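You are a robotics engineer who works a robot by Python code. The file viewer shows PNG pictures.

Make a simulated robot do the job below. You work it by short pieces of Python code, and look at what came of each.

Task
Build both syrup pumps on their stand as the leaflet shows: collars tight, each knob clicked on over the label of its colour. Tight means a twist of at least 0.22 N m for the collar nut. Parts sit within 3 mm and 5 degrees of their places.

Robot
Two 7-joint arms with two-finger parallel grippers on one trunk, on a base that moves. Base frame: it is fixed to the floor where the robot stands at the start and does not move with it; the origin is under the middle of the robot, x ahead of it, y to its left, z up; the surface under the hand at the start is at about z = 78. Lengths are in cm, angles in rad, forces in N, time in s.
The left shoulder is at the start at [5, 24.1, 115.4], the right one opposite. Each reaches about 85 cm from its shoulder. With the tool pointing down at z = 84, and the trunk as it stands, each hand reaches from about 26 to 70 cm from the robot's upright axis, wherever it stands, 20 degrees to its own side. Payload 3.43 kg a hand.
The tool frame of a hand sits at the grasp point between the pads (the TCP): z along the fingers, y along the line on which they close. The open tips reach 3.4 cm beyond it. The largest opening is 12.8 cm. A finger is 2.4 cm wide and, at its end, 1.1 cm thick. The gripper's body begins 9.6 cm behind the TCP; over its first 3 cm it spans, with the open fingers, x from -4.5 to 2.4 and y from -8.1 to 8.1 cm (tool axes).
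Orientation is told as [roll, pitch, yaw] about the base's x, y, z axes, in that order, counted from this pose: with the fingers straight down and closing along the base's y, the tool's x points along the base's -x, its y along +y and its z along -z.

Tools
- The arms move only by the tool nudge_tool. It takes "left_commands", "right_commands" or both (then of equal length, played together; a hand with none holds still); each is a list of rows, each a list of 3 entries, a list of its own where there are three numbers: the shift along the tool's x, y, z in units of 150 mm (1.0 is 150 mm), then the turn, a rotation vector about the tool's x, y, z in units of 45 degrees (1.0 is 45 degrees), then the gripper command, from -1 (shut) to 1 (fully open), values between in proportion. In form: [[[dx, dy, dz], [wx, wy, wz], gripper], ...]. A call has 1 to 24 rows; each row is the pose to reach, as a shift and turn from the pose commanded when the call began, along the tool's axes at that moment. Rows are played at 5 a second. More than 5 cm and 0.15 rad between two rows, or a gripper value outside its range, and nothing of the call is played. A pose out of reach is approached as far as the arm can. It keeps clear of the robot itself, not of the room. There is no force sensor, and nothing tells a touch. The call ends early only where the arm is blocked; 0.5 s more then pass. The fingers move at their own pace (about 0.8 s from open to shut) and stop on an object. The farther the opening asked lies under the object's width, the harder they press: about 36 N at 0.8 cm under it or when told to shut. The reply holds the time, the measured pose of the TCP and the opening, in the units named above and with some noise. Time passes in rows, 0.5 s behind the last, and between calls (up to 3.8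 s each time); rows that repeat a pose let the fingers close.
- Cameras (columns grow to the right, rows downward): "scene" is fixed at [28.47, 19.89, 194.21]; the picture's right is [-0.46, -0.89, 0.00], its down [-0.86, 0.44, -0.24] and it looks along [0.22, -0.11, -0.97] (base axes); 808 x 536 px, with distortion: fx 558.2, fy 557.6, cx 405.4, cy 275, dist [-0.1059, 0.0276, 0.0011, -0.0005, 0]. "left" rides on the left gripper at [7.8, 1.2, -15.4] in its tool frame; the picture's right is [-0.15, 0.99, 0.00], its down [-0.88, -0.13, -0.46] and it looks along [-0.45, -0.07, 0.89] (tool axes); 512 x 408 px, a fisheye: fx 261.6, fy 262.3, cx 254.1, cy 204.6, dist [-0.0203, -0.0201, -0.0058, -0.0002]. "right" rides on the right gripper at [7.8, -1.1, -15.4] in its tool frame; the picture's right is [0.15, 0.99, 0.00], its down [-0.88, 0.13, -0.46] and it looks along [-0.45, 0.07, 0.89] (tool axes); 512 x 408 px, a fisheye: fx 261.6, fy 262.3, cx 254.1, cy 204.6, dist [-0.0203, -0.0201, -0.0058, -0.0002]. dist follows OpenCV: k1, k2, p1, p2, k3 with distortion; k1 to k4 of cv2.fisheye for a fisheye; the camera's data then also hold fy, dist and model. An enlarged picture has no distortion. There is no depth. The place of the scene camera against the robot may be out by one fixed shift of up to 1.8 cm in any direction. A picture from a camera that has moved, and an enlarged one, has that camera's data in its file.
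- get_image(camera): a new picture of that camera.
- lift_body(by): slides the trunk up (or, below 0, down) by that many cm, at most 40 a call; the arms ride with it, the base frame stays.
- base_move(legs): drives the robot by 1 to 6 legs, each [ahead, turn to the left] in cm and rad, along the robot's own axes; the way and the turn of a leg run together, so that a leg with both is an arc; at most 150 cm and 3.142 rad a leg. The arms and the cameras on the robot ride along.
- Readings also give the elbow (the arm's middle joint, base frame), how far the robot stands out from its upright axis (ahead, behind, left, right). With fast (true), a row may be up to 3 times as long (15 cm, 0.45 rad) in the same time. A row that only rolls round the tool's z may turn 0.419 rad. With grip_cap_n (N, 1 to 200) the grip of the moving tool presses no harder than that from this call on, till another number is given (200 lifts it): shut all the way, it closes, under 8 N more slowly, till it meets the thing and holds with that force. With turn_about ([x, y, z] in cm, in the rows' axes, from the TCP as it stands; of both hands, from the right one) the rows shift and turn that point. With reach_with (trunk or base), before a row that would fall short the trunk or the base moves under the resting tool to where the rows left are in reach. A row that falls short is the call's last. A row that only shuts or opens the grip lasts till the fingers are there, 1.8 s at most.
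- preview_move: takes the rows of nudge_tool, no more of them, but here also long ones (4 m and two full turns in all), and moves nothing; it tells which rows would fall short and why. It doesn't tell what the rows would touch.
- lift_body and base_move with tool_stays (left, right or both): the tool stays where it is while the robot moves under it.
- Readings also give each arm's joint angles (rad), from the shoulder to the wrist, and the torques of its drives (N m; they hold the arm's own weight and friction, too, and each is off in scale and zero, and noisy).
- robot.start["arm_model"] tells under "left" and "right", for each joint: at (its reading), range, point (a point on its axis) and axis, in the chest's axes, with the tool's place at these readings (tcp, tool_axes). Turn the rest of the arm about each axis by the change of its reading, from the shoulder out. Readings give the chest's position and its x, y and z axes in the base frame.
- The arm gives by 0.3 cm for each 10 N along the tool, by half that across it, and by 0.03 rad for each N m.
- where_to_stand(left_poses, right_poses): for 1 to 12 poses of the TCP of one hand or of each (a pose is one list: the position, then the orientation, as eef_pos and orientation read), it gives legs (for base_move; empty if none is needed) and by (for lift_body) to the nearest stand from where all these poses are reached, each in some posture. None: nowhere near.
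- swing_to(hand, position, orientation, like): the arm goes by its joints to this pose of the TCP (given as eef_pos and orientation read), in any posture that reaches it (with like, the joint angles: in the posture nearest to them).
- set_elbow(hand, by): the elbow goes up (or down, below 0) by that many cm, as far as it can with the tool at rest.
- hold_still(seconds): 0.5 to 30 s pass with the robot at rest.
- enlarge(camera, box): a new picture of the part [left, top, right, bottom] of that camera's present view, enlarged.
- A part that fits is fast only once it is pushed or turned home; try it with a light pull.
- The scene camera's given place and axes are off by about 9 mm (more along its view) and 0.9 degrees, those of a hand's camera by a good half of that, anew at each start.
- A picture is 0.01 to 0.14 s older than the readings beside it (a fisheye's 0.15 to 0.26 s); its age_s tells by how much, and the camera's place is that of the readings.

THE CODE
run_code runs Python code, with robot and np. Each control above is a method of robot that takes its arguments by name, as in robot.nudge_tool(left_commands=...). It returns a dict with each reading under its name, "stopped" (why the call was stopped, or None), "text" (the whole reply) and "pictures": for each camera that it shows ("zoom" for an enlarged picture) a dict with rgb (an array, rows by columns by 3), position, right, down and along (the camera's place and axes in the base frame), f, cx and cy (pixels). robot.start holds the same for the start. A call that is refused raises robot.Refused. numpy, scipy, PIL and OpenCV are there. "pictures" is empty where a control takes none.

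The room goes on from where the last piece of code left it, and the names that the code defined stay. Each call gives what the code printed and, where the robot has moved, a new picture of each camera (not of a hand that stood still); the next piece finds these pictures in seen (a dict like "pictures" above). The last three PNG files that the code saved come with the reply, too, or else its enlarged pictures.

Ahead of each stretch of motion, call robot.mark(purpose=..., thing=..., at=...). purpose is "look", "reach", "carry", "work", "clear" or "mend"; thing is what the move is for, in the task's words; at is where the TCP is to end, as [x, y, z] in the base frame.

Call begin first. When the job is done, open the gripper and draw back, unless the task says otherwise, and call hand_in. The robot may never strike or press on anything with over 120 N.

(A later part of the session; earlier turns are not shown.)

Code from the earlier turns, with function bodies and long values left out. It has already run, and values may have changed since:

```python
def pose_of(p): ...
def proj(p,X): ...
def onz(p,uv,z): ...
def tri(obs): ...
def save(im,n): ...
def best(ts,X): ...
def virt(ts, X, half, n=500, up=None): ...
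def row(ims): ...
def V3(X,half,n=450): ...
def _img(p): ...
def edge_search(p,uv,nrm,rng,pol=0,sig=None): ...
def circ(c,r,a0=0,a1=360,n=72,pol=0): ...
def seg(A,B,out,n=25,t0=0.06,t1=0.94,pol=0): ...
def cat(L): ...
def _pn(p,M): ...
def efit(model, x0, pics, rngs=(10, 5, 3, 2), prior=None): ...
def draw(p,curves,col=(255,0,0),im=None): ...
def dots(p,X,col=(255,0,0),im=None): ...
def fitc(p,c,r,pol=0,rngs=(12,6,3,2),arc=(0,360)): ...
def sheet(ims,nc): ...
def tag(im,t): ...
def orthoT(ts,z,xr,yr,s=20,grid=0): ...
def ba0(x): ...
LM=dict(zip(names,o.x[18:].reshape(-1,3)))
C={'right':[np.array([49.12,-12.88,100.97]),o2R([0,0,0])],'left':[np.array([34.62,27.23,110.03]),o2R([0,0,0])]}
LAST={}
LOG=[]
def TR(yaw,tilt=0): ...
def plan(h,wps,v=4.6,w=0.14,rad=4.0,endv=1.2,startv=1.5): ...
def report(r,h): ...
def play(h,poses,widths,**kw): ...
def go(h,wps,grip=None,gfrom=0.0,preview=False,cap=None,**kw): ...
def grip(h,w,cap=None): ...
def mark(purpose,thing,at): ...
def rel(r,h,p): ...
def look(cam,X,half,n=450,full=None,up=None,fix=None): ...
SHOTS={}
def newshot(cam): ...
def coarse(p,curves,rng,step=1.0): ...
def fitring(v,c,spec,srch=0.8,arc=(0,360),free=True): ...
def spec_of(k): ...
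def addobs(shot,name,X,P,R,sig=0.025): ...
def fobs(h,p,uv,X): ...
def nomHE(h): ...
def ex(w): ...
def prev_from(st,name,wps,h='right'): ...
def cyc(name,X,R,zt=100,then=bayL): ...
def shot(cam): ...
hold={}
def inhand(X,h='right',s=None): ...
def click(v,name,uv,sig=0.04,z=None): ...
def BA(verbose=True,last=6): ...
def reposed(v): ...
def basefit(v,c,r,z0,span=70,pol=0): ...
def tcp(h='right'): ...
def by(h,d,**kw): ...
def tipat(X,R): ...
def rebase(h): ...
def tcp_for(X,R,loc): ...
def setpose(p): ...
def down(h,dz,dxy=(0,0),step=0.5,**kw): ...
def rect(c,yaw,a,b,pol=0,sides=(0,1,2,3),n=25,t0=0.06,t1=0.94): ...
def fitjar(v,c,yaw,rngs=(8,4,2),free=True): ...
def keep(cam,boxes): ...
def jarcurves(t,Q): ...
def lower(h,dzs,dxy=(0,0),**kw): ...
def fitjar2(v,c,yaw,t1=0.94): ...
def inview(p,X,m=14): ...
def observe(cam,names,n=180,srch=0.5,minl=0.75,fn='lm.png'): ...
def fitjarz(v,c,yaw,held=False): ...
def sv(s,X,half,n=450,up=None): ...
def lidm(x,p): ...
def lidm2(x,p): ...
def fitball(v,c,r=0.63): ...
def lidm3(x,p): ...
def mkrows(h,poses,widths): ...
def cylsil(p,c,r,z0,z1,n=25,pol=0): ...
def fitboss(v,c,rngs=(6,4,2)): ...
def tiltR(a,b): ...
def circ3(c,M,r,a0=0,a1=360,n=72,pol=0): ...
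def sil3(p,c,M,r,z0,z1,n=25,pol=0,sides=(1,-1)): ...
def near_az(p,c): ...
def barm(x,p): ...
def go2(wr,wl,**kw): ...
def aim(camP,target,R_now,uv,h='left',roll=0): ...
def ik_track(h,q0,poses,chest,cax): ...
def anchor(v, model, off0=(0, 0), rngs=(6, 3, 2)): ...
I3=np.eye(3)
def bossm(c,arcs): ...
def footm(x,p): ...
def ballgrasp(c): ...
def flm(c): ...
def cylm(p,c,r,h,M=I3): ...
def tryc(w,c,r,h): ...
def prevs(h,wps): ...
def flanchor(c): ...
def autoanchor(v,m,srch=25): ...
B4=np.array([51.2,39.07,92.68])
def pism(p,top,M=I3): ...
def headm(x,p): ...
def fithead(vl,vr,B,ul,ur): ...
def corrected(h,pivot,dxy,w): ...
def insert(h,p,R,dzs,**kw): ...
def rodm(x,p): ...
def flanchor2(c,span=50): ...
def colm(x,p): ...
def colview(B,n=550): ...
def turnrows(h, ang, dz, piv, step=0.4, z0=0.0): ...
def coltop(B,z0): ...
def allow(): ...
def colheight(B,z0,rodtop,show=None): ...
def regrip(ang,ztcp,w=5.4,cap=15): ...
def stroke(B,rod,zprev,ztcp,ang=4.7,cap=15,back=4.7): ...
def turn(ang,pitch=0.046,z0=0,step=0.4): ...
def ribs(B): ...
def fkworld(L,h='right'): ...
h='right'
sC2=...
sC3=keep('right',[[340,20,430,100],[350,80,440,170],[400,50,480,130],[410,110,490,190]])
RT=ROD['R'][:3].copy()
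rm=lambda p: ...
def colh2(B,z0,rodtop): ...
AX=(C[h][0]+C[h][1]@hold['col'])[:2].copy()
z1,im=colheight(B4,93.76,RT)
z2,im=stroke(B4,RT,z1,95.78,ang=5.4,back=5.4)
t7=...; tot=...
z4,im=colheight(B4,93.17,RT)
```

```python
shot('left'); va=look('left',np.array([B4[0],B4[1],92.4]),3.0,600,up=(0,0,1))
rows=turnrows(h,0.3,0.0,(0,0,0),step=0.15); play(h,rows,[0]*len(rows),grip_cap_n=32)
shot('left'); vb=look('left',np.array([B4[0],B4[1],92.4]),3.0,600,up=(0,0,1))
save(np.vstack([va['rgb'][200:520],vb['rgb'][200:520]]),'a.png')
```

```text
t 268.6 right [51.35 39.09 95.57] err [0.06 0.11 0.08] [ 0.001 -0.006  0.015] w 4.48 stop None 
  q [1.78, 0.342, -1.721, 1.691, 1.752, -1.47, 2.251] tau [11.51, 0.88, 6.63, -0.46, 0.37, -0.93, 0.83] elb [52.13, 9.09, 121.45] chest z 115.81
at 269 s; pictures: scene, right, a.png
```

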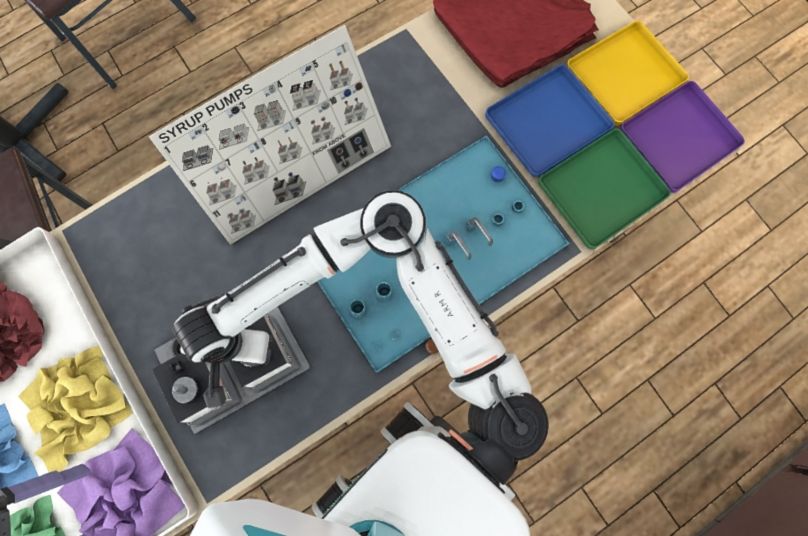

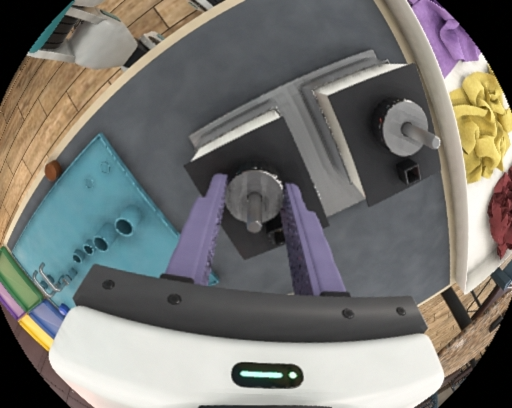

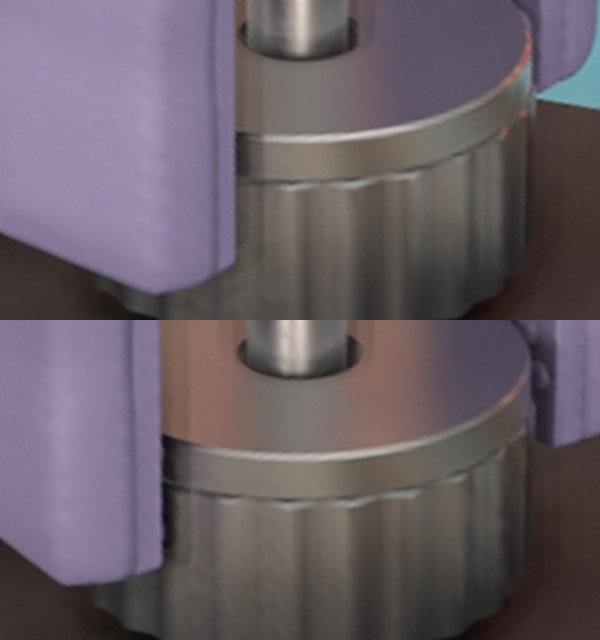

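```python
for r in LOG:
    if r['time']>185: print(r['time'],r['right_eef_pos'],r['right_orientation'],'w',r['right_grip_width'],'tau',r['right_joint torques'][4:])
for i in range(5):
    g=robot.get_image(camera='left'); print({k:v for k,v in g.items() if 'torq' in k and 'right' in k})
```

```text
185.7 [44.93, 7.59, 82.48] [0.002, -0.003, -3.038] w 4.64 tau [-0.05, 0.19, -0.04]
189.2 [50.7, 52.84, 101.51] [0.003, 0.0, -2.681] w 4.63 tau [-0.07, 0.16, 0.1]
190.7 [50.79, 52.84, 98.14] [0.003, 0.0, -2.681] w 4.63 tau [-0.12, 0.12, 0.07]
192.0 [50.75, 52.75, 95.84] [0.003, 0.0, -2.681] w 4.63 tau [-0.3, 0.04, 0.06]
195.1 [50.48, 52.87, 95.67] [-0.002, -0.001, -1.105] w 4.63 tau [-0.08, 0.07, 0.14]
199.4 [50.52, 52.65, 95.67] [0.003, -0.002, -2.683] w 4.65 tau [-0.24, -0.09, -0.07]
202.2 [50.69, 52.63, 95.52] [-0.002, -0.007, -1.098] w 4.65 tau [-0.25, 0.85, 0.13]
206.6 [50.64, 52.72, 95.65] [0.003, 0.0, -2.685] w 4.64 tau [-0.08, 0.11, -0.04]
209.4 [50.64, 52.66, 95.36] [0.0, -0.002, -1.099] w 4.64 tau [-0.13, 0.4, 0.14]
214.0 [50.72, 52.8, 95.57] [0.006, -0.001, -2.684] w 4.62 tau [-0.08, 0.04, 0.02]
215.6 [50.68, 52.68, 95.51] [0.0, 0.0, 1.302] w 4.63 tau [-0.22, 0.01, -0.04]
216.6 [50.66, 52.68, 95.47] [-0.001, 0.0, 0.504] w 4.63 tau [0.23, 0.34, 0.15]
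217.4 [50.6, 52.63, 95.41] [-0.002, -0.004, -0.298] w 4.63 tau [0.09, 0.31, 0.11]
218.5 [50.6, 52.65, 95.38] [0.002, -0.004, -1.103] w 4.63 tau [-0.02, 0.21, 0.07]
222.6 [50.53, 52.67, 95.63] [0.006, 0.001, -2.678] w 4.63 tau [-0.1, -0.04, 0.01]
223.6 [50.56, 52.64, 95.61] [0.005, 0.001, 2.805] w 4.61 tau [-0.17, 0.83, 0.17]
224.5 [50.52, 52.78, 95.54] [0.0, 0.001, 2.008] w 4.58 tau [-0.23, -0.26, 0.39]
225.9 [50.54, 52.78, 95.54] [-0.002, 0.001, 1.757] w 4.67 tau [-0.01, -0.05, 0.33]
227.1 [50.62, 52.83, 95.62] [-0.002, -0.001, 1.635] w 4.54 tau [-0.05, -0.32, 0.29]
227.8 [50.57, 52.68, 95.49] [-0.003, 0.0, 1.625] w 5.43 tau [-0.05, -0.02, 0.08]
232.0 [45.5, 0.57, 87.39] [0.003, -0.002, -3.041] w 5.92 tau [-0.16, 0.0, 0.04]
233.0 [45.52, 0.51, 82.5] [0.006, 0.005, -3.038] w 5.69 tau [-0.14, 0.04, 0.06]
234.2 [45.53, 0.51, 82.5] [0.006, 0.005, -3.038] w 4.63 tau [-0.06, 0.13, -0.01]
237.3 [51.21, 39.07, 101.63] [0.006, -0.003, -2.684] w 4.62 tau [-0.21, 0.15, 0.11]
239.1 [51.29, 39.01, 97.59] [0.006, -0.001, -2.684] w 4.62 tau [-0.02, -0.08, 0.01]
240.2 [51.34, 39.03, 95.77] [0.006, -0.001, -2.684] w 4.62 tau [-0.22, 0.07, 0.05]
243.2 [51.21, 39.15, 95.64] [0.004, -0.003, -1.099] w 4.62 tau [0.13, -0.16, 0.04]
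248.1 [51.32, 38.84, 95.58] [0.003, -0.004, -1.978] w 4.59 tau [-0.08, 0.07, -0.09]
251.4 [51.32, 38.96, 95.45] [-0.001, -0.002, -1.095] w 4.59 tau [-0.25, 0.36, 0.08]
256.5 [51.2, 38.91, 95.59] [0.005, 0.0, -1.978] w 4.52 tau [-0.11, 0.01, 0.08]
259.7 [51.31, 39.01, 95.36] [0.001, 0.0, -1.098] w 4.52 tau [-0.04, 0.24, 0.1]
264.4 [51.23, 38.89, 95.69] [0.005, -0.003, -1.778] w 4.59 tau [-0.06, 0.13, 0.03]
267.6 [51.31, 39.09, 95.62] [0.004, -0.006, -0.292] w 4.61 tau [-0.16, -1.0, 0.4]
268.6 [51.35, 39.09, 95.57] [0.004, -0.004, -0.585] w 4.48 tau [0.37, -0.93, 0.83]
{}
{}
{}
{}
{}
at 269 s; pictures: none, as the robot has not moved
```

```python
shot('scene'); shot('left'); shot('right')
KB=LM['knobBr'].copy(); KL=LM['knobBl'].copy()
vsb=look('scene',KB-[0,0,0.7],2.6,420); vsl=look('scene',KL-[0,0,0.7],2.6,420)
vlb=look('left',KB-[0,0,0.7],2.6,420,up=(0,0,1)); vll=look('left',KL-[0,0,0.7],2.6,420,up=(0,0,1))
vrb=look('right',KB-[0,0,0.7],2.6,420,up=(0,0,1))
v3=sv(sC3,KB-[0,0,0.7],2.6,420,up=(0,0,1)); v2=sv(sC2,KB-[0,0,0.7],2.6,420,up=(0,0,1)); v2l=sv(sC2,KL-[0,0,0.7],2.6,420,up=(0,0,1))
save(sheet([dots(v,[K]) for v,K in [(vsb,KB),(vlb,KB),(vrb,KB),(v3,KB),(v2,KB),(vsl,KL),(vll,KL),(v2l,KL)]],4),'a.png')
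```

```text
at 269 s; pictures: a.png
```

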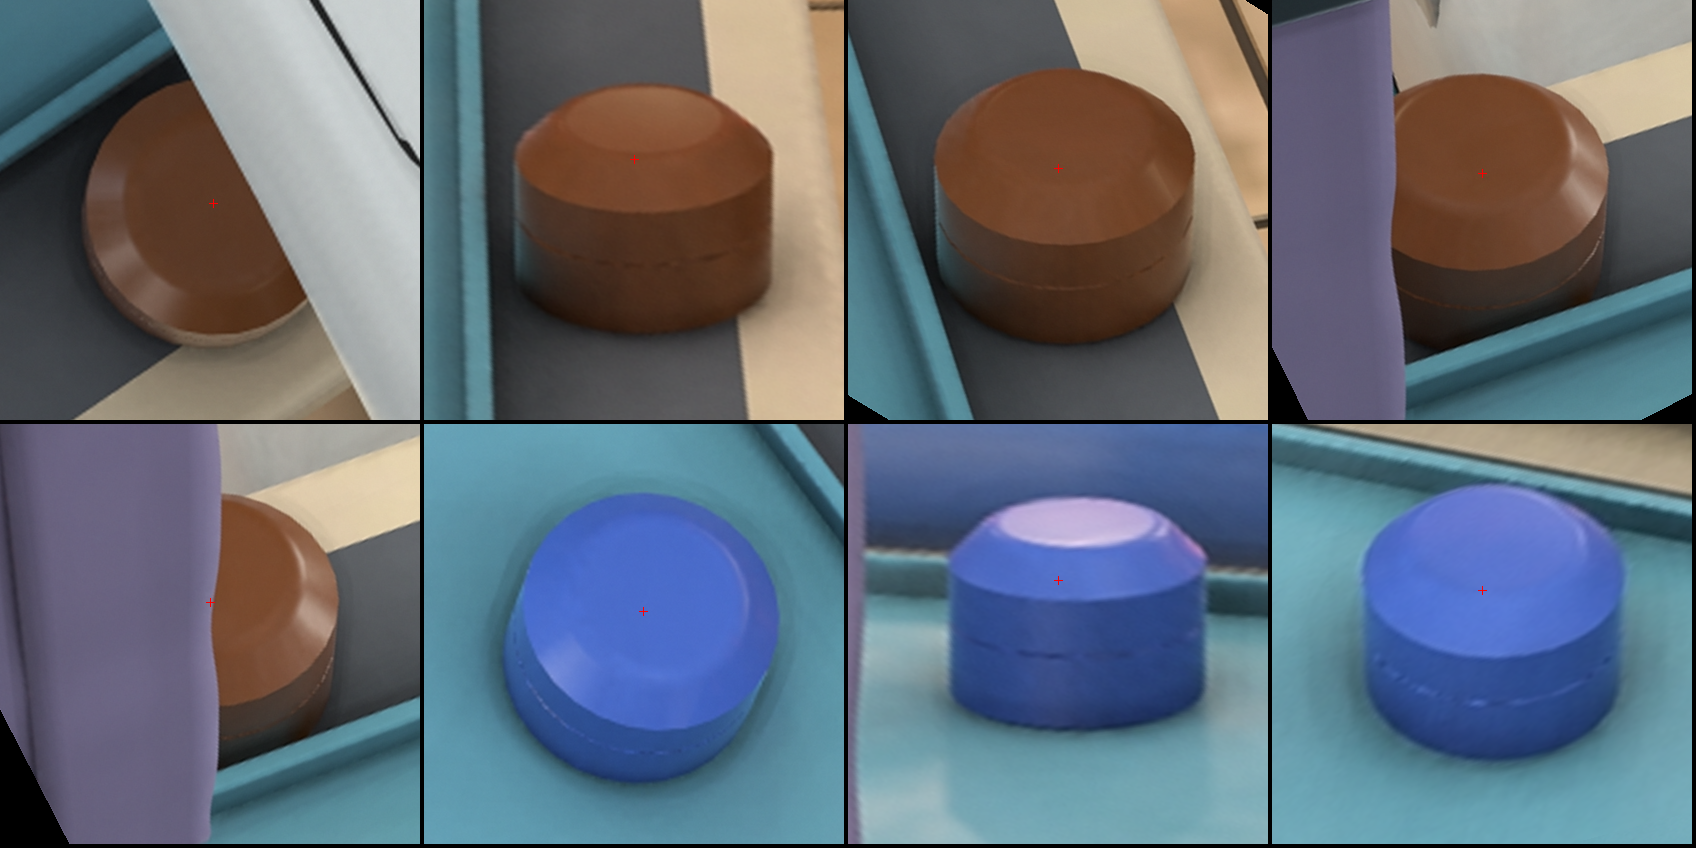

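```python
def steepv(p,c): P=pose_of(p)[0]; return (P[2]-c[2])/np.linalg.norm(P-c)
def knobm(c,p,r=1.6,h1=1.6,M=I3,st=None):
    # c: centre of the bottom face
    c=np.array(c,float); a=near_az(p,c); st=p.setdefault('st',steepv(p,c))
    out=[circ3(c+M@[0,0,h1],M,r,a-80,a+80,40)]
    if st<0.97: out+=[circ3(c,M,r,a-70,a+70,40)]+sil3(p,c,M,r,0.1,h1-0.1,15)
    if st>0.8: out+=[circ3(c+M@[0,0,h1],M,r,a+100,a+260,40)]
    return out
vs=[vlb,vrb,v3]
for v in vs: print(steepv(v,KB))
def fitk(vs,c0,rng=(14,8,4,2),pr=(1,1,1)):
    x,q=efit(lambda x,p:knobm(x[:3],p,x[3],x[4]),list(c0)+[1.6,1.6],vs,rng); print(x.round(3),q); return x
xb=fitk([vrb,v3,vlb,vsb],[38.25,7.7,77.95]); 
xl=fitk([vsl,v2l,vll],[65.35,-23.4,78.4])
save(sheet([draw(v,knobm(xb[:3],v,xb[3],xb[4])) for v in [vsb,vlb,vrb,v3]]+[draw(v,knobm(xl[:3],v,xl[3],xl[4])) for v in [vsl,vll,v2l]],4),'a.png')
```

```text
0.4370485897320446
0.6675537207102958
0.7526300380281712
[38.208  7.609 77.92   1.61   1.658] {'inl': 0.48, 'rms': 0.42, 'n': 311}
[ 65.326 -23.301  78.392   1.593   1.672] {'inl': 0.5, 'rms': 0.4, 'n': 350}
at 269 s; pictures: a.png
```

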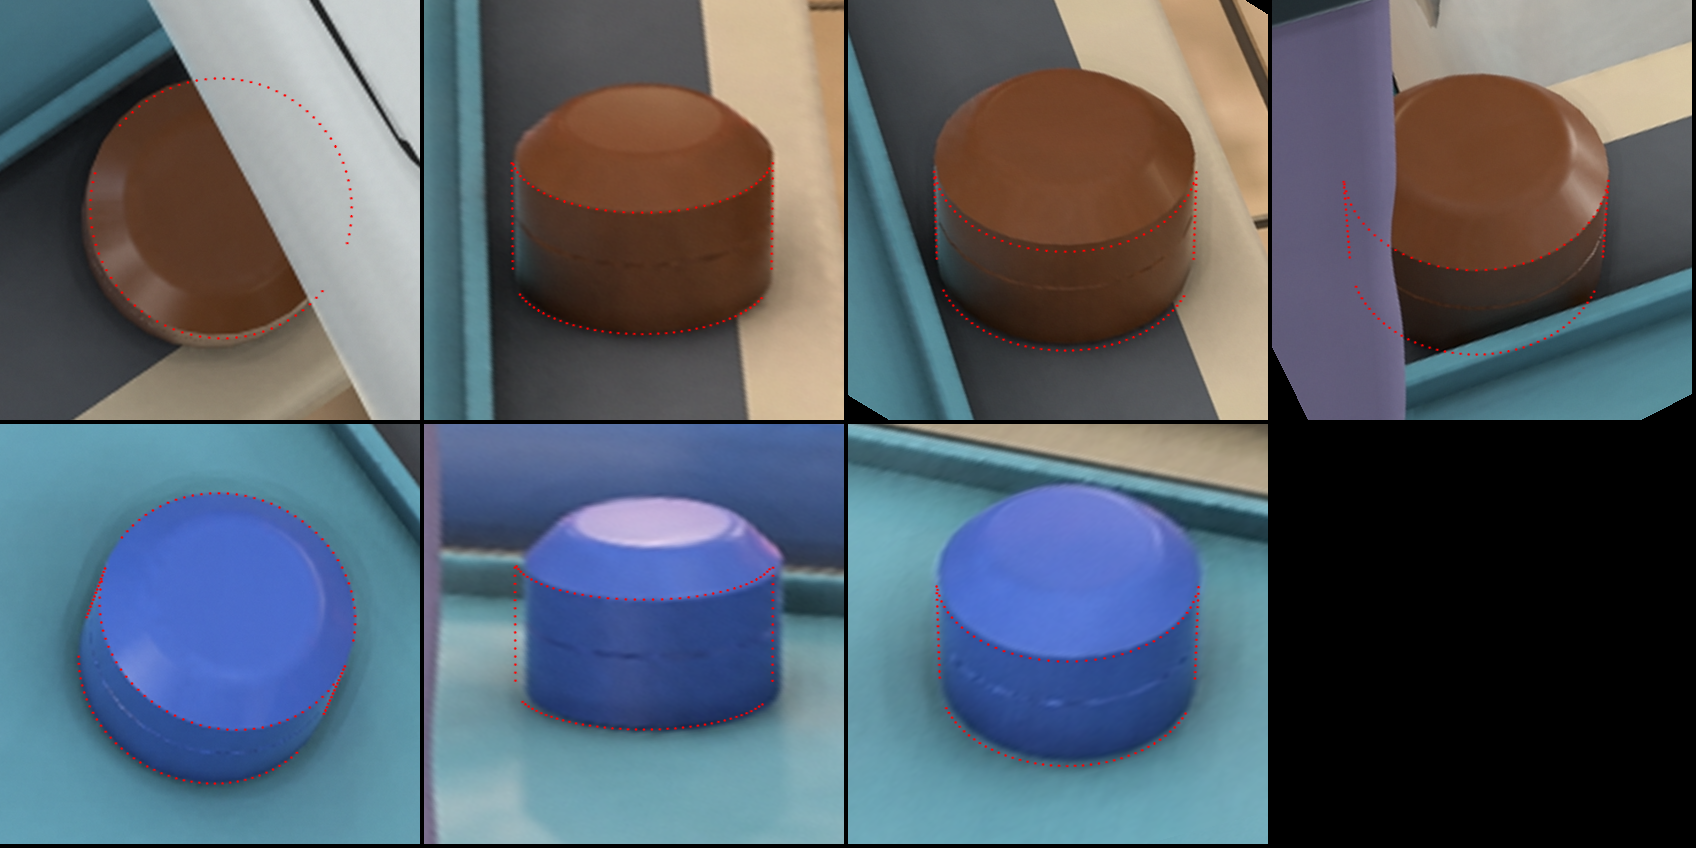

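```python
KB=np.array([38.21,7.63,77.93]); KL=np.array([65.33,-23.3,78.4])
p=C[h][0]
for yaw,tl in [(0.105,0),(0.105,-0.1),(0.105,-0.2),(0.105,-0.3),(0.105,-0.35)]:
    R=TR(yaw,tl); g=tipat(KB+[0,0,0.5],R)
    print(yaw,tl,prevs(h,[(p+[0,0,7],None),((44,22,100),TR(0,tl/2)),(g-R[:,2]*6,R),(g,R)]))
```

```text
0.105 0 right hand would fall short: row 3, 4 (row 3: joint 4 at its end (1 is at the shoulder); short by 12.5 cm and 0.07 rad; the last pose is in reach with the trunk moved by 5.0 cm; with reach_with the robot looks for a place from which the rows are in reach)
0.105 -0.1 right hand would fall short: row 3, 4 (row 3: joint 4 at its end (1 is at the shoulder); short by 8.5 cm and 0.052 rad; the last pose is in reach with the trunk moved by 5.0 cm; with reach_with the robot looks for a place from which the rows are in reach)
0.105 -0.2 every row is in reach
0.105 -0.3 every row is in reach
0.105 -0.35 every row is in reach
at 269 s; pictures: scene
```

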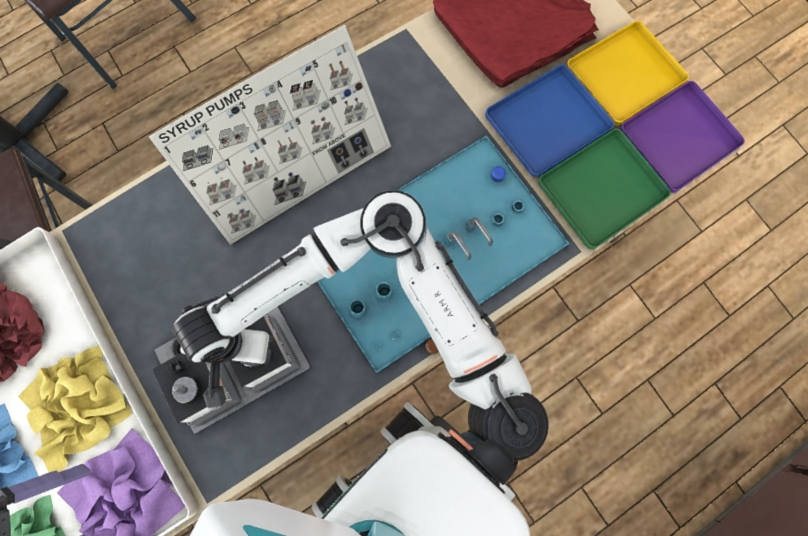

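```python
p=C[h][0].copy()
mark('clear','collar nut',[p[0],p[1],102.5])
grip(h,5.3,cap=30)
RK=TR(0.105,-0.24); gK=tipat(KB+[0,0,0.52],RK); print(gK)
mark('reach','brown knob',gK)
go(h,[(p+[0,0,7.2],None),((45,24,100),TR(-0.1,-0.16)),(gK-RK[:,2]*9,RK),(gK-RK[:,2]*4.5,RK)],grip=4.8,gfrom=1.2,rad=3.0)
shot('right'); shot('scene')
ims=observe('right',['h1','h2','r1','r2','sh1','sh2'],fn=None); BA(last=1)
vk=look('right',KB+[0,0,1],2.6,450); vs_=look('scene',KB+[0,0,1],2.6,450)
x,q=efit(lambda x,p:knobm([x[0],x[1],77.93],p,1.6,1.65),KB[:2],[vk],(14,8,4,2)); print(x,q,tcp()[0]-C[h][0])
save(row([draw(vk,knobm([x[0],x[1],77.93],vk,1.6,1.65)),vs_['rgb']]),'a.png')
```

```text
t 269.5 right [51.31 39.01 95.43] err [ 0.02  0.03 -0.06] [-0.001 -0.004  0.   ] w 5.3 stop None 
  q [1.78, 0.342, -1.721, 1.691, 1.754, -1.471, 2.265] tau [12.59, -0.19, 8.03, -0.77, 0.03, -0.07, 0.11] elb [52.13, 9.09, 121.45] chest z 115.81
[39.014  7.715 81.753]
t 272.6 right [40.11  7.62 85.98] err [ 0.03 -0.21 -0.14] [-0.004  0.003  0.001] w 4.78 stop None 
  q [1.478, 1.461, -1.773, 2.431, 1.566, -1.477, 1.196] tau [5.16, 1.0, 5.59, 2.48, 0.27, -0.2, 0.09] elb [37.06, -19.89, 114.63] chest z 115.76
HE l [ 0.485 -0.207 -0.309 -0.006  0.006  0.002] r [ 1.043 -0.153 -0.438 -0.005 -0.001 -0.001] sd [0.02  0.015 0.044] fing [1.17  3.394 0.063]
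off {('left', 1): [0.039, -0.075, -0.036, 0.0], ('right', 1): [-0.014, -0.03, -0.029, 0.001]}
  143 right true-read [-0.003  0.152  0.078 -0.    -0.     0.003] true-cmd [ 0.03 -0.05 -0.07]
worst [(101, 'col2', 0.04), (13, 'cup3', 0.04), (6, 'oRFR', 0.08), (13, 'oRFR', 0.08), (101, 'col1', 0.04), (0, 'boss2', 0.04)] median 0.015
[38.209  7.646] {'inl': 0.53, 'rms': 0.47, 'n': 80} [ 0.03  -0.055 -0.066]
at 273 s; pictures: scene, right, a.png
```

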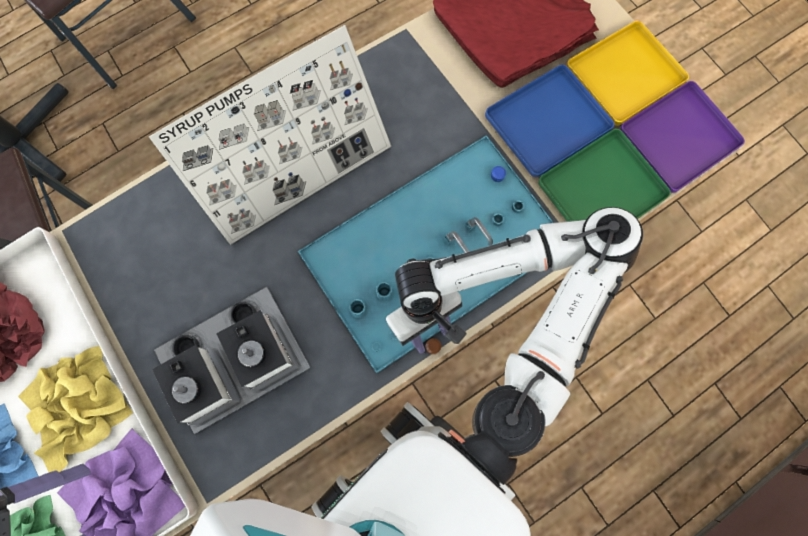

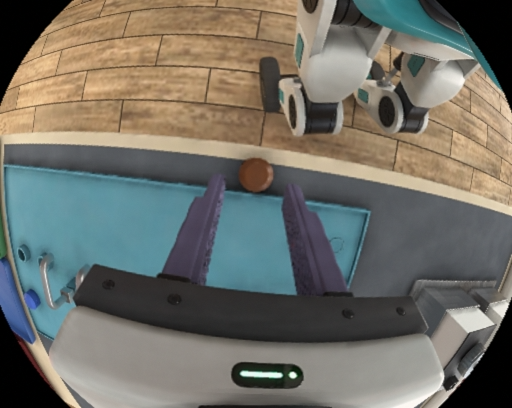

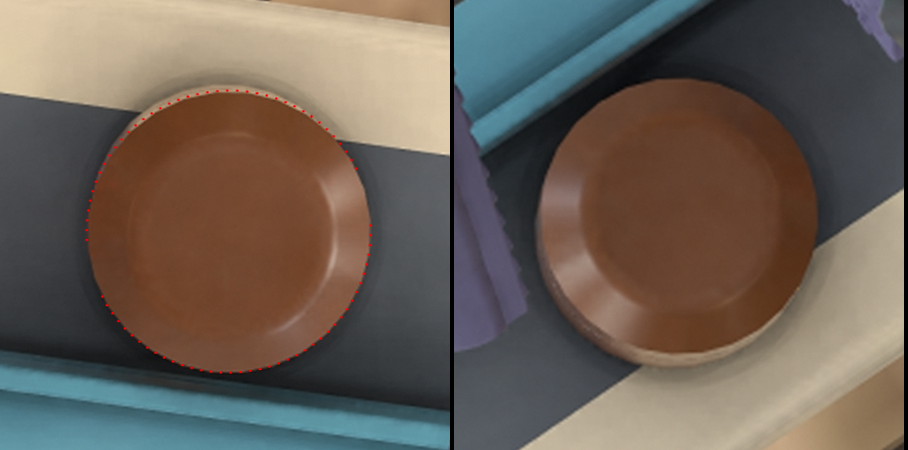

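```python
KB=np.array([38.21,7.645,77.93]); gK=tipat(KB+[-0.12,0.04,0.6],RK)
go(h,[(gK,RK)],grip=4.5)
grip(h,0,cap=36)
shot('right'); shot('left')
ims=observe('right',['h1','h2','r1','r2','sh1','sh2'],fn=None); BA(last=1)
vk=look('right',KB+[0,0,1],2.8,500); vl=look('left',KB+[0,0,1],3.2,500,up=(0,0,1))
x,q=efit(lambda x,p:knobm([x[0],x[1],77.93],p,1.6,1.65),KB[:2],[vk],(14,8,4,2)); print(x,q,tcp()[0]-C[h][0])
hold['kb']=inhand([x[0],x[1],77.93]); hold['kax']=np.array([0,0,1.])@tcp()[1]; print(hold['kb'],hold['kax'])
save(row([draw(vk,knobm([x[0],x[1],77.93],vk,1.6,1.65)),vl['rgb']]),'a.png')
```

```text
t 273.7 right [38.99  7.65 81.73] err [ 0.1  -0.12 -0.1 ] [-0.004  0.003  0.001] w 4.49 stop None 
  q [1.361, 1.431, -1.845, 2.412, 1.417, -1.36, 1.22] tau [5.06, 1.4, 5.17, 2.9, 0.31, -0.07, 0.01] elb [37.47, -19.66, 113.95] chest z 115.76
t 274.7 right [39.    7.66 81.74] err [ 0.11 -0.11 -0.09] [-0.004  0.003  0.001] w 3.05 stop None 
  q [1.361, 1.431, -1.845, 2.412, 1.417, -1.36, 1.22] tau [4.38, 1.32, 5.13, 3.03, 0.21, -0.09, 0.06] elb [37.47, -19.66, 113.95] chest z 115.76
HE l [ 0.484 -0.207 -0.301 -0.006  0.006  0.002] r [ 1.041 -0.154 -0.431 -0.005 -0.001 -0.001] sd [0.02  0.014 0.043] fing [1.17  3.399 0.062]
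off {('left', 1): [0.041, -0.077, -0.036, 0.0], ('right', 1): [-0.012, -0.033, -0.032, 0.001]}
  145 right true-read [-0.112  0.022  0.022 -0.     0.     0.   ] true-cmd [-0.01 -0.09 -0.07]
worst [(101, 'col2', 0.04), (13, 'cup3', 0.04), (6, 'oRFR', 0.08), (13, 'oRFR', 0.08), (101, 'col1', 0.04), (0, 'boss2', 0.04)] median 0.015
[38.197  7.594] {'inl': 0.75, 'rms': 0.5, 'n': 80} [-0.006 -0.087 -0.071]
[-0.247  0.001  3.887] [ 0.241 -0.004 -0.971]
at 275 s; pictures: scene, right, a.png
```

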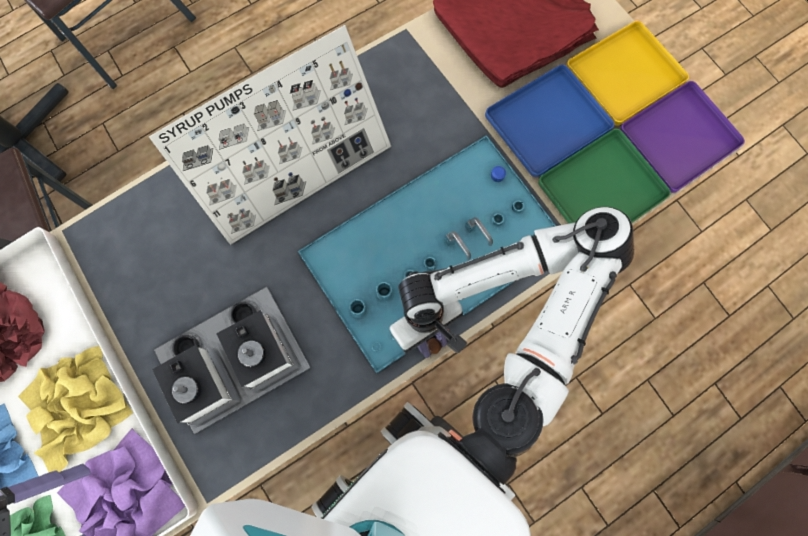

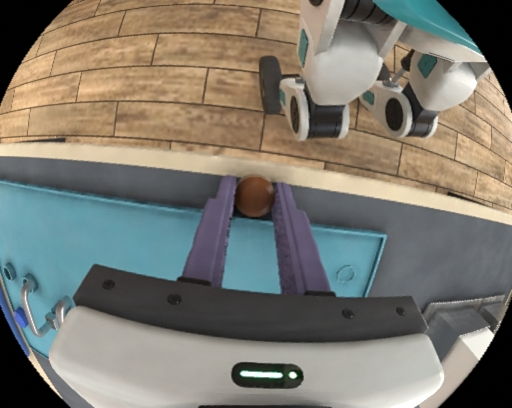

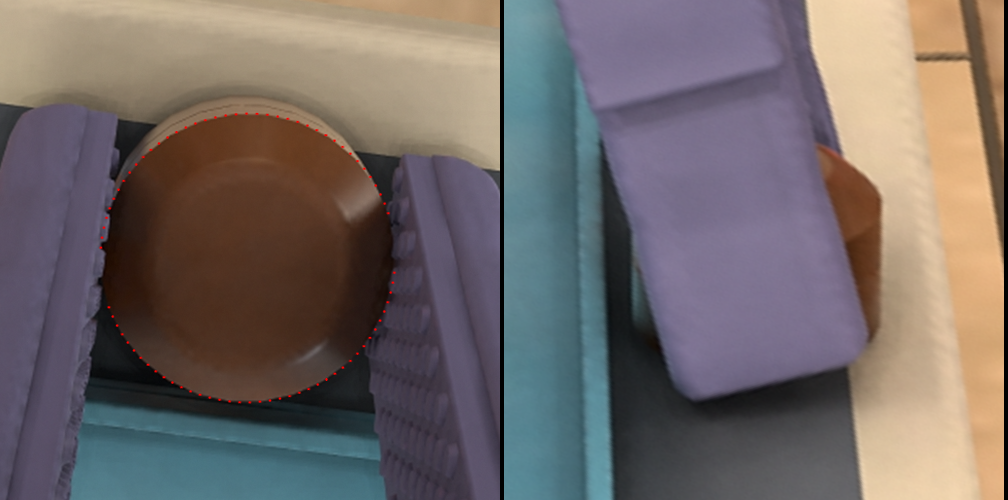

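```python
RKp=TR(0.46,-0.24); p=C[h][0].copy()
tgt=tcp_for(RT+[0.04,-0.04,1.3],RKp,hold['kb']); print(tgt)
wps=[(p-RK[:,2]*6,None),((46,22,101),TR(0.3,-0.24)),(tgt+[0,0,1.2],RKp),(tgt,RKp)]
print(prevs(h,wps))
mark('carry','brown knob',tgt-[0,0,2.2])
go(h,wps,rad=4.0)
shot('right'); shot('left')
vl=look('left',B4+[0,0,4.5],4.5,750,up=(0,0,1)); vr=look('right',B4+[0,0,3.0],4,750)
save(row([vl['rgb'],vr['rgb']]),'a.png')
```

```text
[ 51.903  39.29  102.333]
every row is in reach
t 277.5 right [ 51.86  39.17 102.08] err [-0.04 -0.12 -0.25] [-0.006  0.001 -0.001] w 3.05 stop None 
  q [1.775, 0.234, -1.562, 1.34, 1.958, -1.801, 1.035] tau [13.23, 0.8, 7.54, -0.44, 0.13, -0.09, 0.06] elb [51.22, 12.46, 121.87] chest z 115.63
at 278 s; pictures: scene, right, a.png
```

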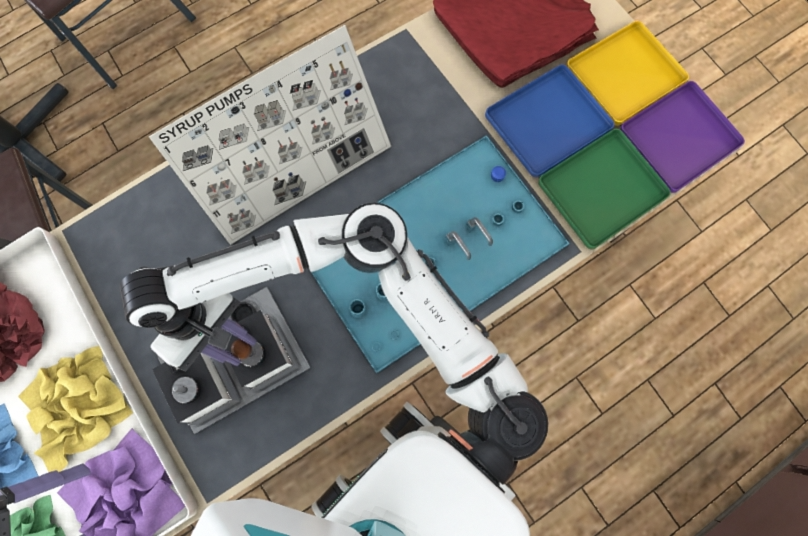

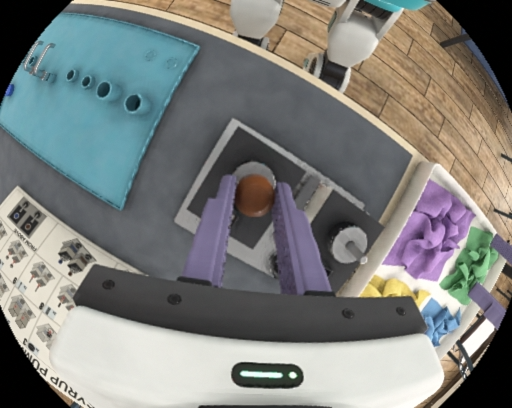

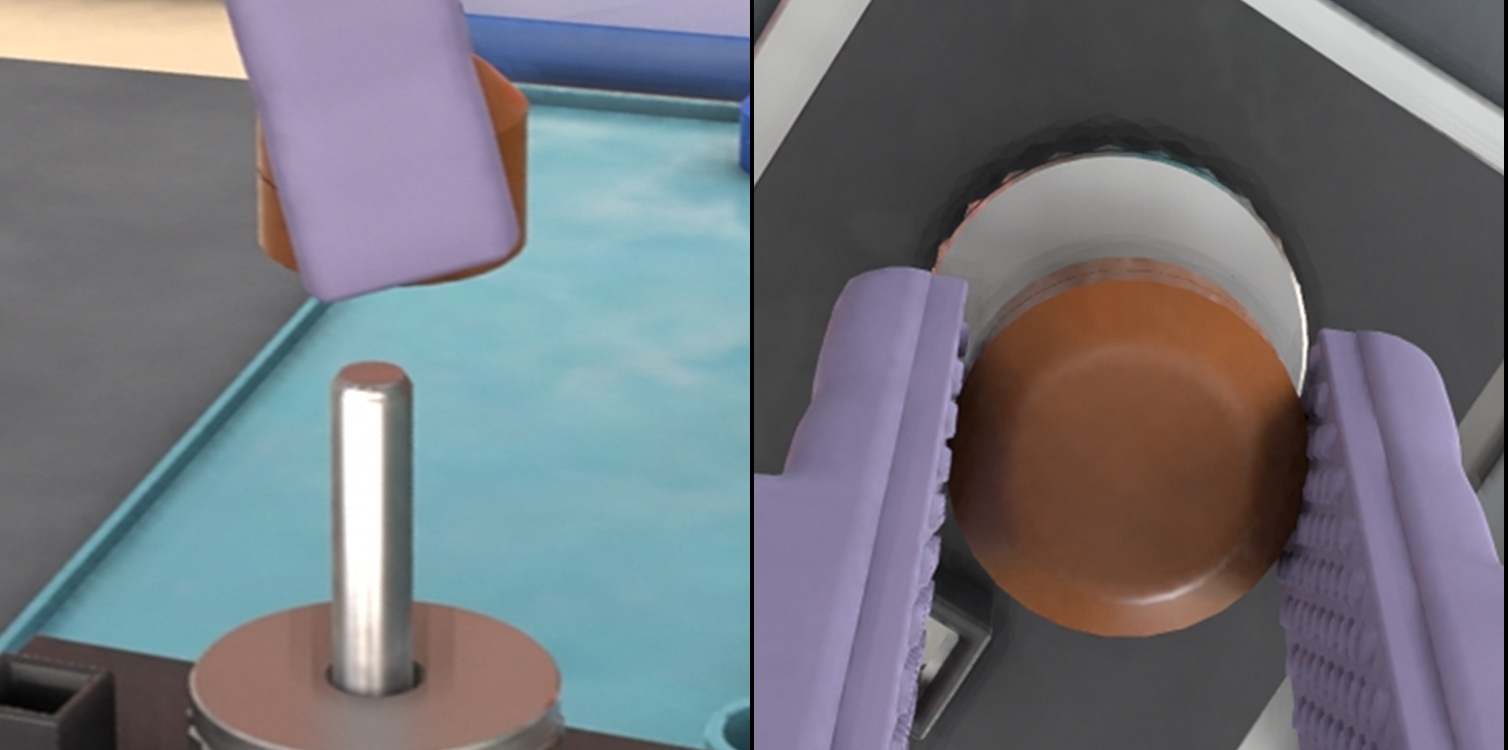

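```python
def colanchor(c):
    def m(p):
        a=near_az(p,c); st=p.setdefault('stc',steepv(p,c))
        return [circ(c,2.29,a-75,a+75,60)] if st>0.8 else [circ(c,2.27,a+100,a+160,25),circ(c,2.27,a+200,a+260,25),circ(c,0.61,a-80,a+80,15)]
    return m
CR=np.array([51.22,39.06,93.19])
print(autoanchor(vl,colanchor(CR)),autoanchor(vr,colanchor(CR)))
def knob2(c,p,M=I3):
    c=np.array(c,float); a=near_az(p,c); st=p.setdefault('st',steepv(p,c))
    if st>0.8: return [circ3(c+M@[0,0,1.65],M,1.6,a-70,a+70,40),circ3(c+M@[0,0,1.65],M,1.6,a+110,a+250,40)]
    return sil3(p,c,M,1.6,0.1,1.45,20)+[circ3(c,M,1.6,a+20,a+70,12),circ3(c,M,1.6,a-80,a-55,8)]
k0=C[h][0]+C[h][1]@hold['kb']
xk,q=efit(lambda x,p:knob2(x,p),k0+[-0.15,-0.1,-0.15],[vl,vr],(14,8,4,2)); print(xk,q,'exp',k0)
u=pose_of(vl)[1][:,0].copy(); u[2]=0; u/=np.linalg.norm(u)
rodl=lambda y,p:sil3(p,RT+u*y[0]+[0,0,y[2]],tiltR(-u[1]*y[1],u[0]*y[1]),0.495,-3.3,-0.3,30)+[circ(RT+u*y[0]+[0,0,y[2]],0.37,near_az(p,RT)+130,near_az(p,RT)+230,15)]
y,q=efit(rodl,[0,0,0],[vl],(6,3,2)); print(y,q,'rod top',RT+u*y[0]+[0,0,y[2]],u)
save(row([draw(vl,knob2(xk,vl)+colanchor(CR)(vl)+rodl(y,vl)),draw(vr,knob2(xk,vr)+colanchor(CR)(vr))]),'a.png')
```

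```text
(array([1.9, 1.7]), 0.88) (array([-7.7,  7.2]), 0.72)
[51.087 38.875 98.892] {'inl': 0.51, 'rms': 0.48, 'n': 138} exp [51.289 38.988 98.498]
[-0.033 -0.     0.018] {'inl': 0.97, 'rms': 0.41, 'n': 75} rod top [51.279 39.041 97.216] [-0.919 -0.394  0.   ]
at 278 s; pictures: a.png
```

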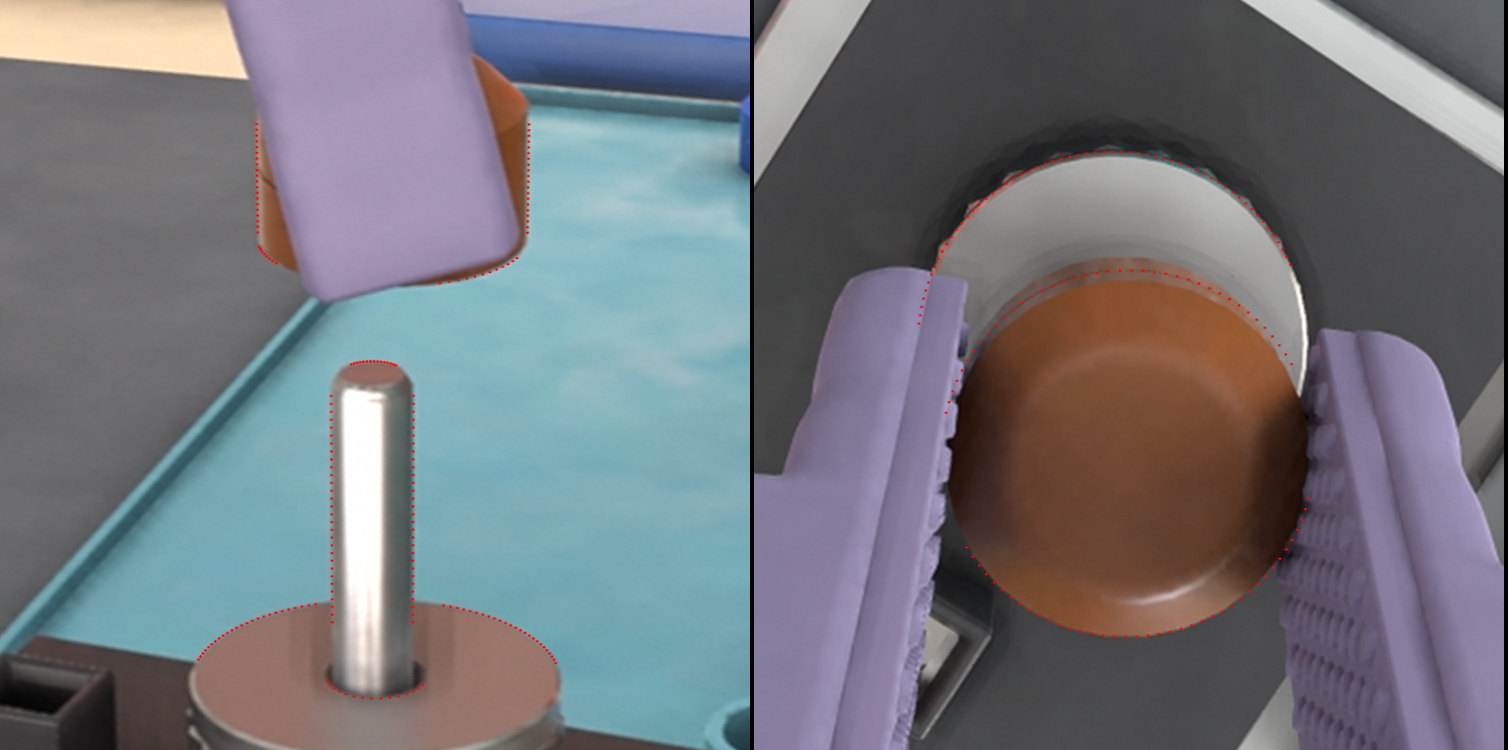

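```python
def kfar(c,p):
    a=near_az(p,c); return [circ(np.array(c)+[0,0,1.65],1.6,a+100,a+260,60)]
def knear(c,p):
    a=near_az(p,c); return [circ(np.array(c),1.6,a-40,a+40,30)]
# in-hand place from the two right-camera pictures
for v,c0,S in [(vk,[38.197,7.594,77.93],SHOTS[vk['shot']]),(reposed(vr),k0,SHOTS[vr['shot']])]:
    c0=np.array(c0); o=coarse(v,kfar(c0,v)+knear(c0,v),25); c1=onz(v,proj(v,c0)+o,c0[2])[0]
    x,q=efit(lambda x,p:kfar(x,p)+knear(x,p),c1,[v],(4,3,2)); t,Q=S.get('tcp',S['read']); print(x,q,(x-t)@Q,t,pose_of(v)[0])
    save(draw(v,kfar(x,v)+knear(x,v)),'k%d.png'%v['shot'])
print(pose_of(vl)[0])
```

```text
Traceback (most recent call last):
  File "code141", line 6, in <module>
    for v,c0,S in [(vk,[38.197,7.594,77.93],SHOTS[vk['shot']]),(reposed(vr),k0,SHOTS[vr['shot']])]:
                                                                ~~~~~~~^^^^
  File "code25", line 50, in reposed
    S=SHOTS[v['shot']]; P,R=SCN if S['cam']=='scene' else S['pose']; v['P']=P; v['R']=R@v['Rrel']; return v
                                                          ~^^^^^^^^
KeyError: 'pose'
at 278 s; pictures: none, as the robot has not moved
```

```python
vr=look('right',B4+[0,0,3.0],4,750)
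ims=[]
for v,c0,S in [(vk,[38.197,7.594,77.93],SHOTS[vk['shot']]),(vr,k0,SHOTS[vr['shot']])]:
    c0=np.array(c0); o=coarse(v,kfar(c0,v)+knear(c0,v),25); c1=onz(v,proj(v,c0)+o,c0[2])[0]
    x,q=efit(lambda x,p:kfar(x,p)+knear(x,p),c1,[v],(4,3,2)); t,Q=S.get('tcp',S['read']); print(x,q,(x-t)@Q,t,pose_of(v)[0])
    ims.append(draw(v,kfar(x,v)+knear(x,v)))
print(pose_of(vl)[0]); save(row(ims),'a.png')
```

```text
[38.236  7.601 77.775] {'inl': 0.92, 'rms': 0.38, 'n': 90} [-0.322  0.005  4.028] [38.888  7.682 81.762] [34.326  5.96  99.25 ]
[51.287 38.942 98.422] {'inl': 0.94, 'rms': 0.38, 'n': 90} [-0.261 -0.003  3.912] [ 51.894  39.266 102.282] [ 48.2    36.08  119.769]
[ 33.043  81.459 115.481]
at 278 s; pictures: a.png
```

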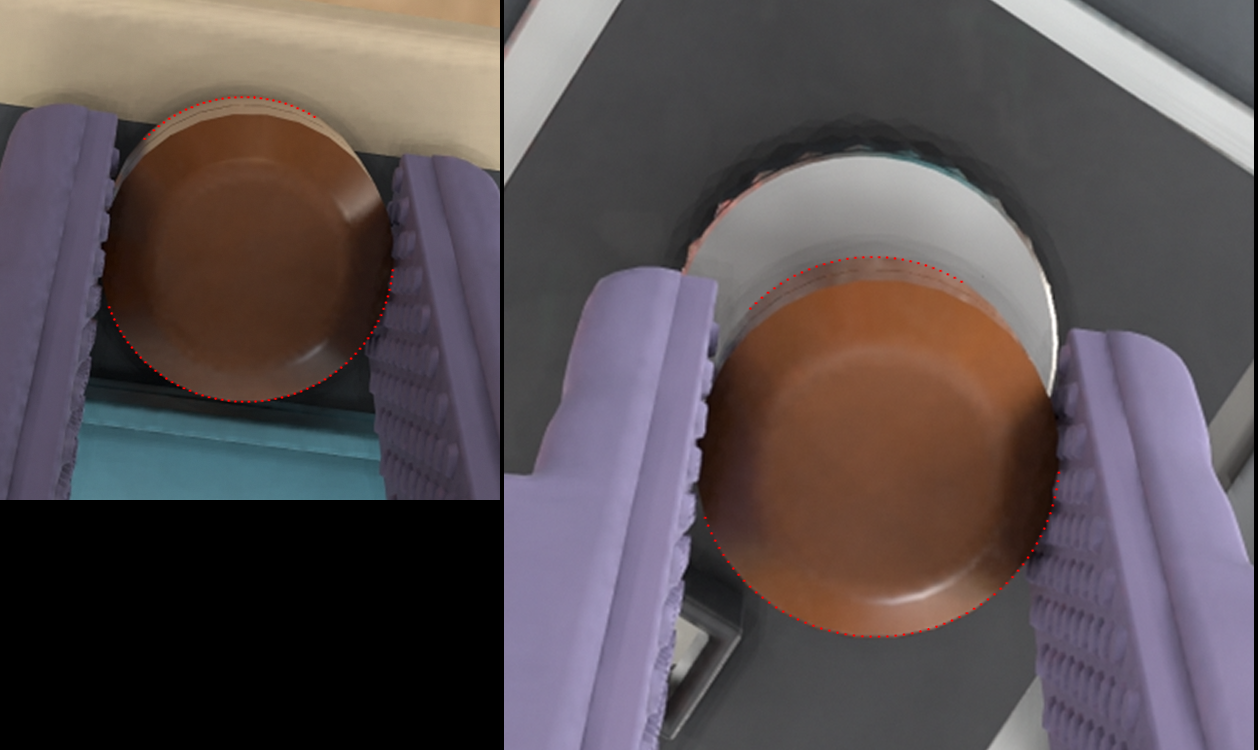

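```python
def fitknob(CC,RTop,kloc,show=True):
    shot('right'); shot('left')
    vl=look('left',CC+[0,0,4.0],4.5,750,up=(0,0,1)); vr=look('right',CC+[0,0,2.5],4,750)
    print('anch l',autoanchor(vl,colanchor(CC)))
    a=near_az(vr,CC); mr=lambda p:[circ(CC,2.27,a-70,a+70,70,-1)]
    print('anch r',autoanchor(vr,mr))
    k0=C['right'][0]+C['right'][1]@kloc
    m=lambda x,p:(kfar(x,p)+knear(x,p)) if p is vr else knob2(x,p)
    ol=coarse(vl,m(k0,vl),30); orr=coarse(vr,m(k0,vr),30)
    k1,e=tri([(vl,proj(vl,k0)+ol),(vr,proj(vr,k0)+orr)]); print('coarse',k1,e)
    xk,q=efit(m,k1,[vl,vr],(5,3,2)); print('knob',xk,q,'exp',k0)
    u=pose_of(vl)[1][:,0].copy(); u[2]=0; u/=np.linalg.norm(u)
    rodl=lambda y,p:sil3(p,RTop+u*y[0]+[0,0,y[2]],tiltR(-u[1]*y[1],u[0]*y[1]),0.495,-3.3,-0.3,30)+[circ(RTop+u*y[0]+[0,0,y[2]],0.37,near_az(p,RTop)+130,near_az(p,RTop)+230,15)]
    y,q=efit(rodl,[0,0,0],[vl],(6,3,2)); rt=RTop+u*y[0]+[0,0,y[2]]; print('rod top',rt,y,q)
    save(row([draw(vl,m(xk,vl)+colanchor(CC)(vl)+rodl(y,vl)),draw(vr,m(xk,vr)+mr(vr))]),'a.png'); return xk,rt
xk,rt=fitknob(CR,RT,hold['kb'])
```

```text
anch l (array([2. , 1.7]), 0.88)
anch r (array([-11.1,   8.5]), 0.6)
coarse [51.085 38.915 98.885] [0.01, 0.01]
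knob [51.055 38.921 98.914] {'inl': 0.39, 'rms': 0.52, 'n': 136} exp [51.289 38.988 98.498]
rod top [51.281 39.041 97.217] [-0.035 -0.     0.018] {'inl': 0.97, 'rms': 0.4, 'n': 75}
at 278 s; pictures: a.png
```

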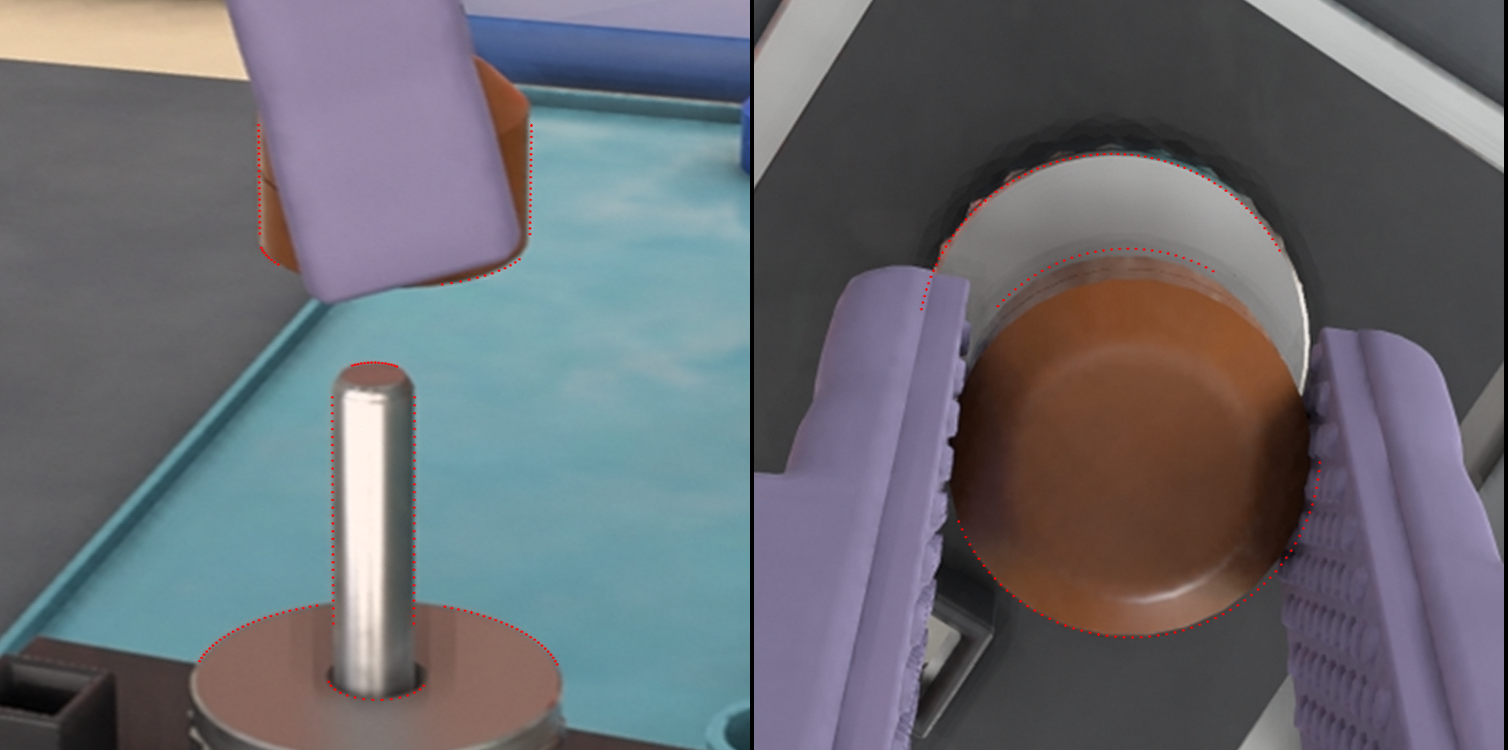

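```python
vl=look('left',CR+[0,0,6.0],5.5,800,up=(0,0,1)); autoanchor(vl,colanchor(CR))
t,Q=C[h]
pts=[t+Q@np.array([sx*1.17,sy,z]) for sx in(-1,1) for sy in(1.55,2.65) for z in (3.4,0)]
im=dots(vl,pts)
vr=look('right',CR+[0,0,0],3.2,800)
x,q,im2=fitring(vr,CR,[(2.29,-1)],0.3,(near_az(vr,CR)-60,near_az(vr,CR)+100)); print(x,q)
save(row([im,im2]),'a.png'); print(SHOTS[vr['shot']].keys(),SHOTS[vr['shot']]['read'][0],tcp()[0],C[h][0]); print(fkworld(LAST))
```

```text
[51.41  39.044  2.304] {'inl': 0.64, 'rms': 0.43, 'n': 56}
dict_keys(['cam', 'G', 'read', 'cmd', 'w', 'q', 'chest', 'cax', 'tcp']) [ 51.86  39.17 102.08] [ 51.894  39.266 102.282] [ 51.903  39.29  102.333]
(array([ 51.965,  39.254, 102.264]), array([[-0.872, -0.441, -0.213],
       [-0.428,  0.897, -0.109],
       [ 0.239, -0.004, -0.971]]))
at 278 s; pictures: a.png
```

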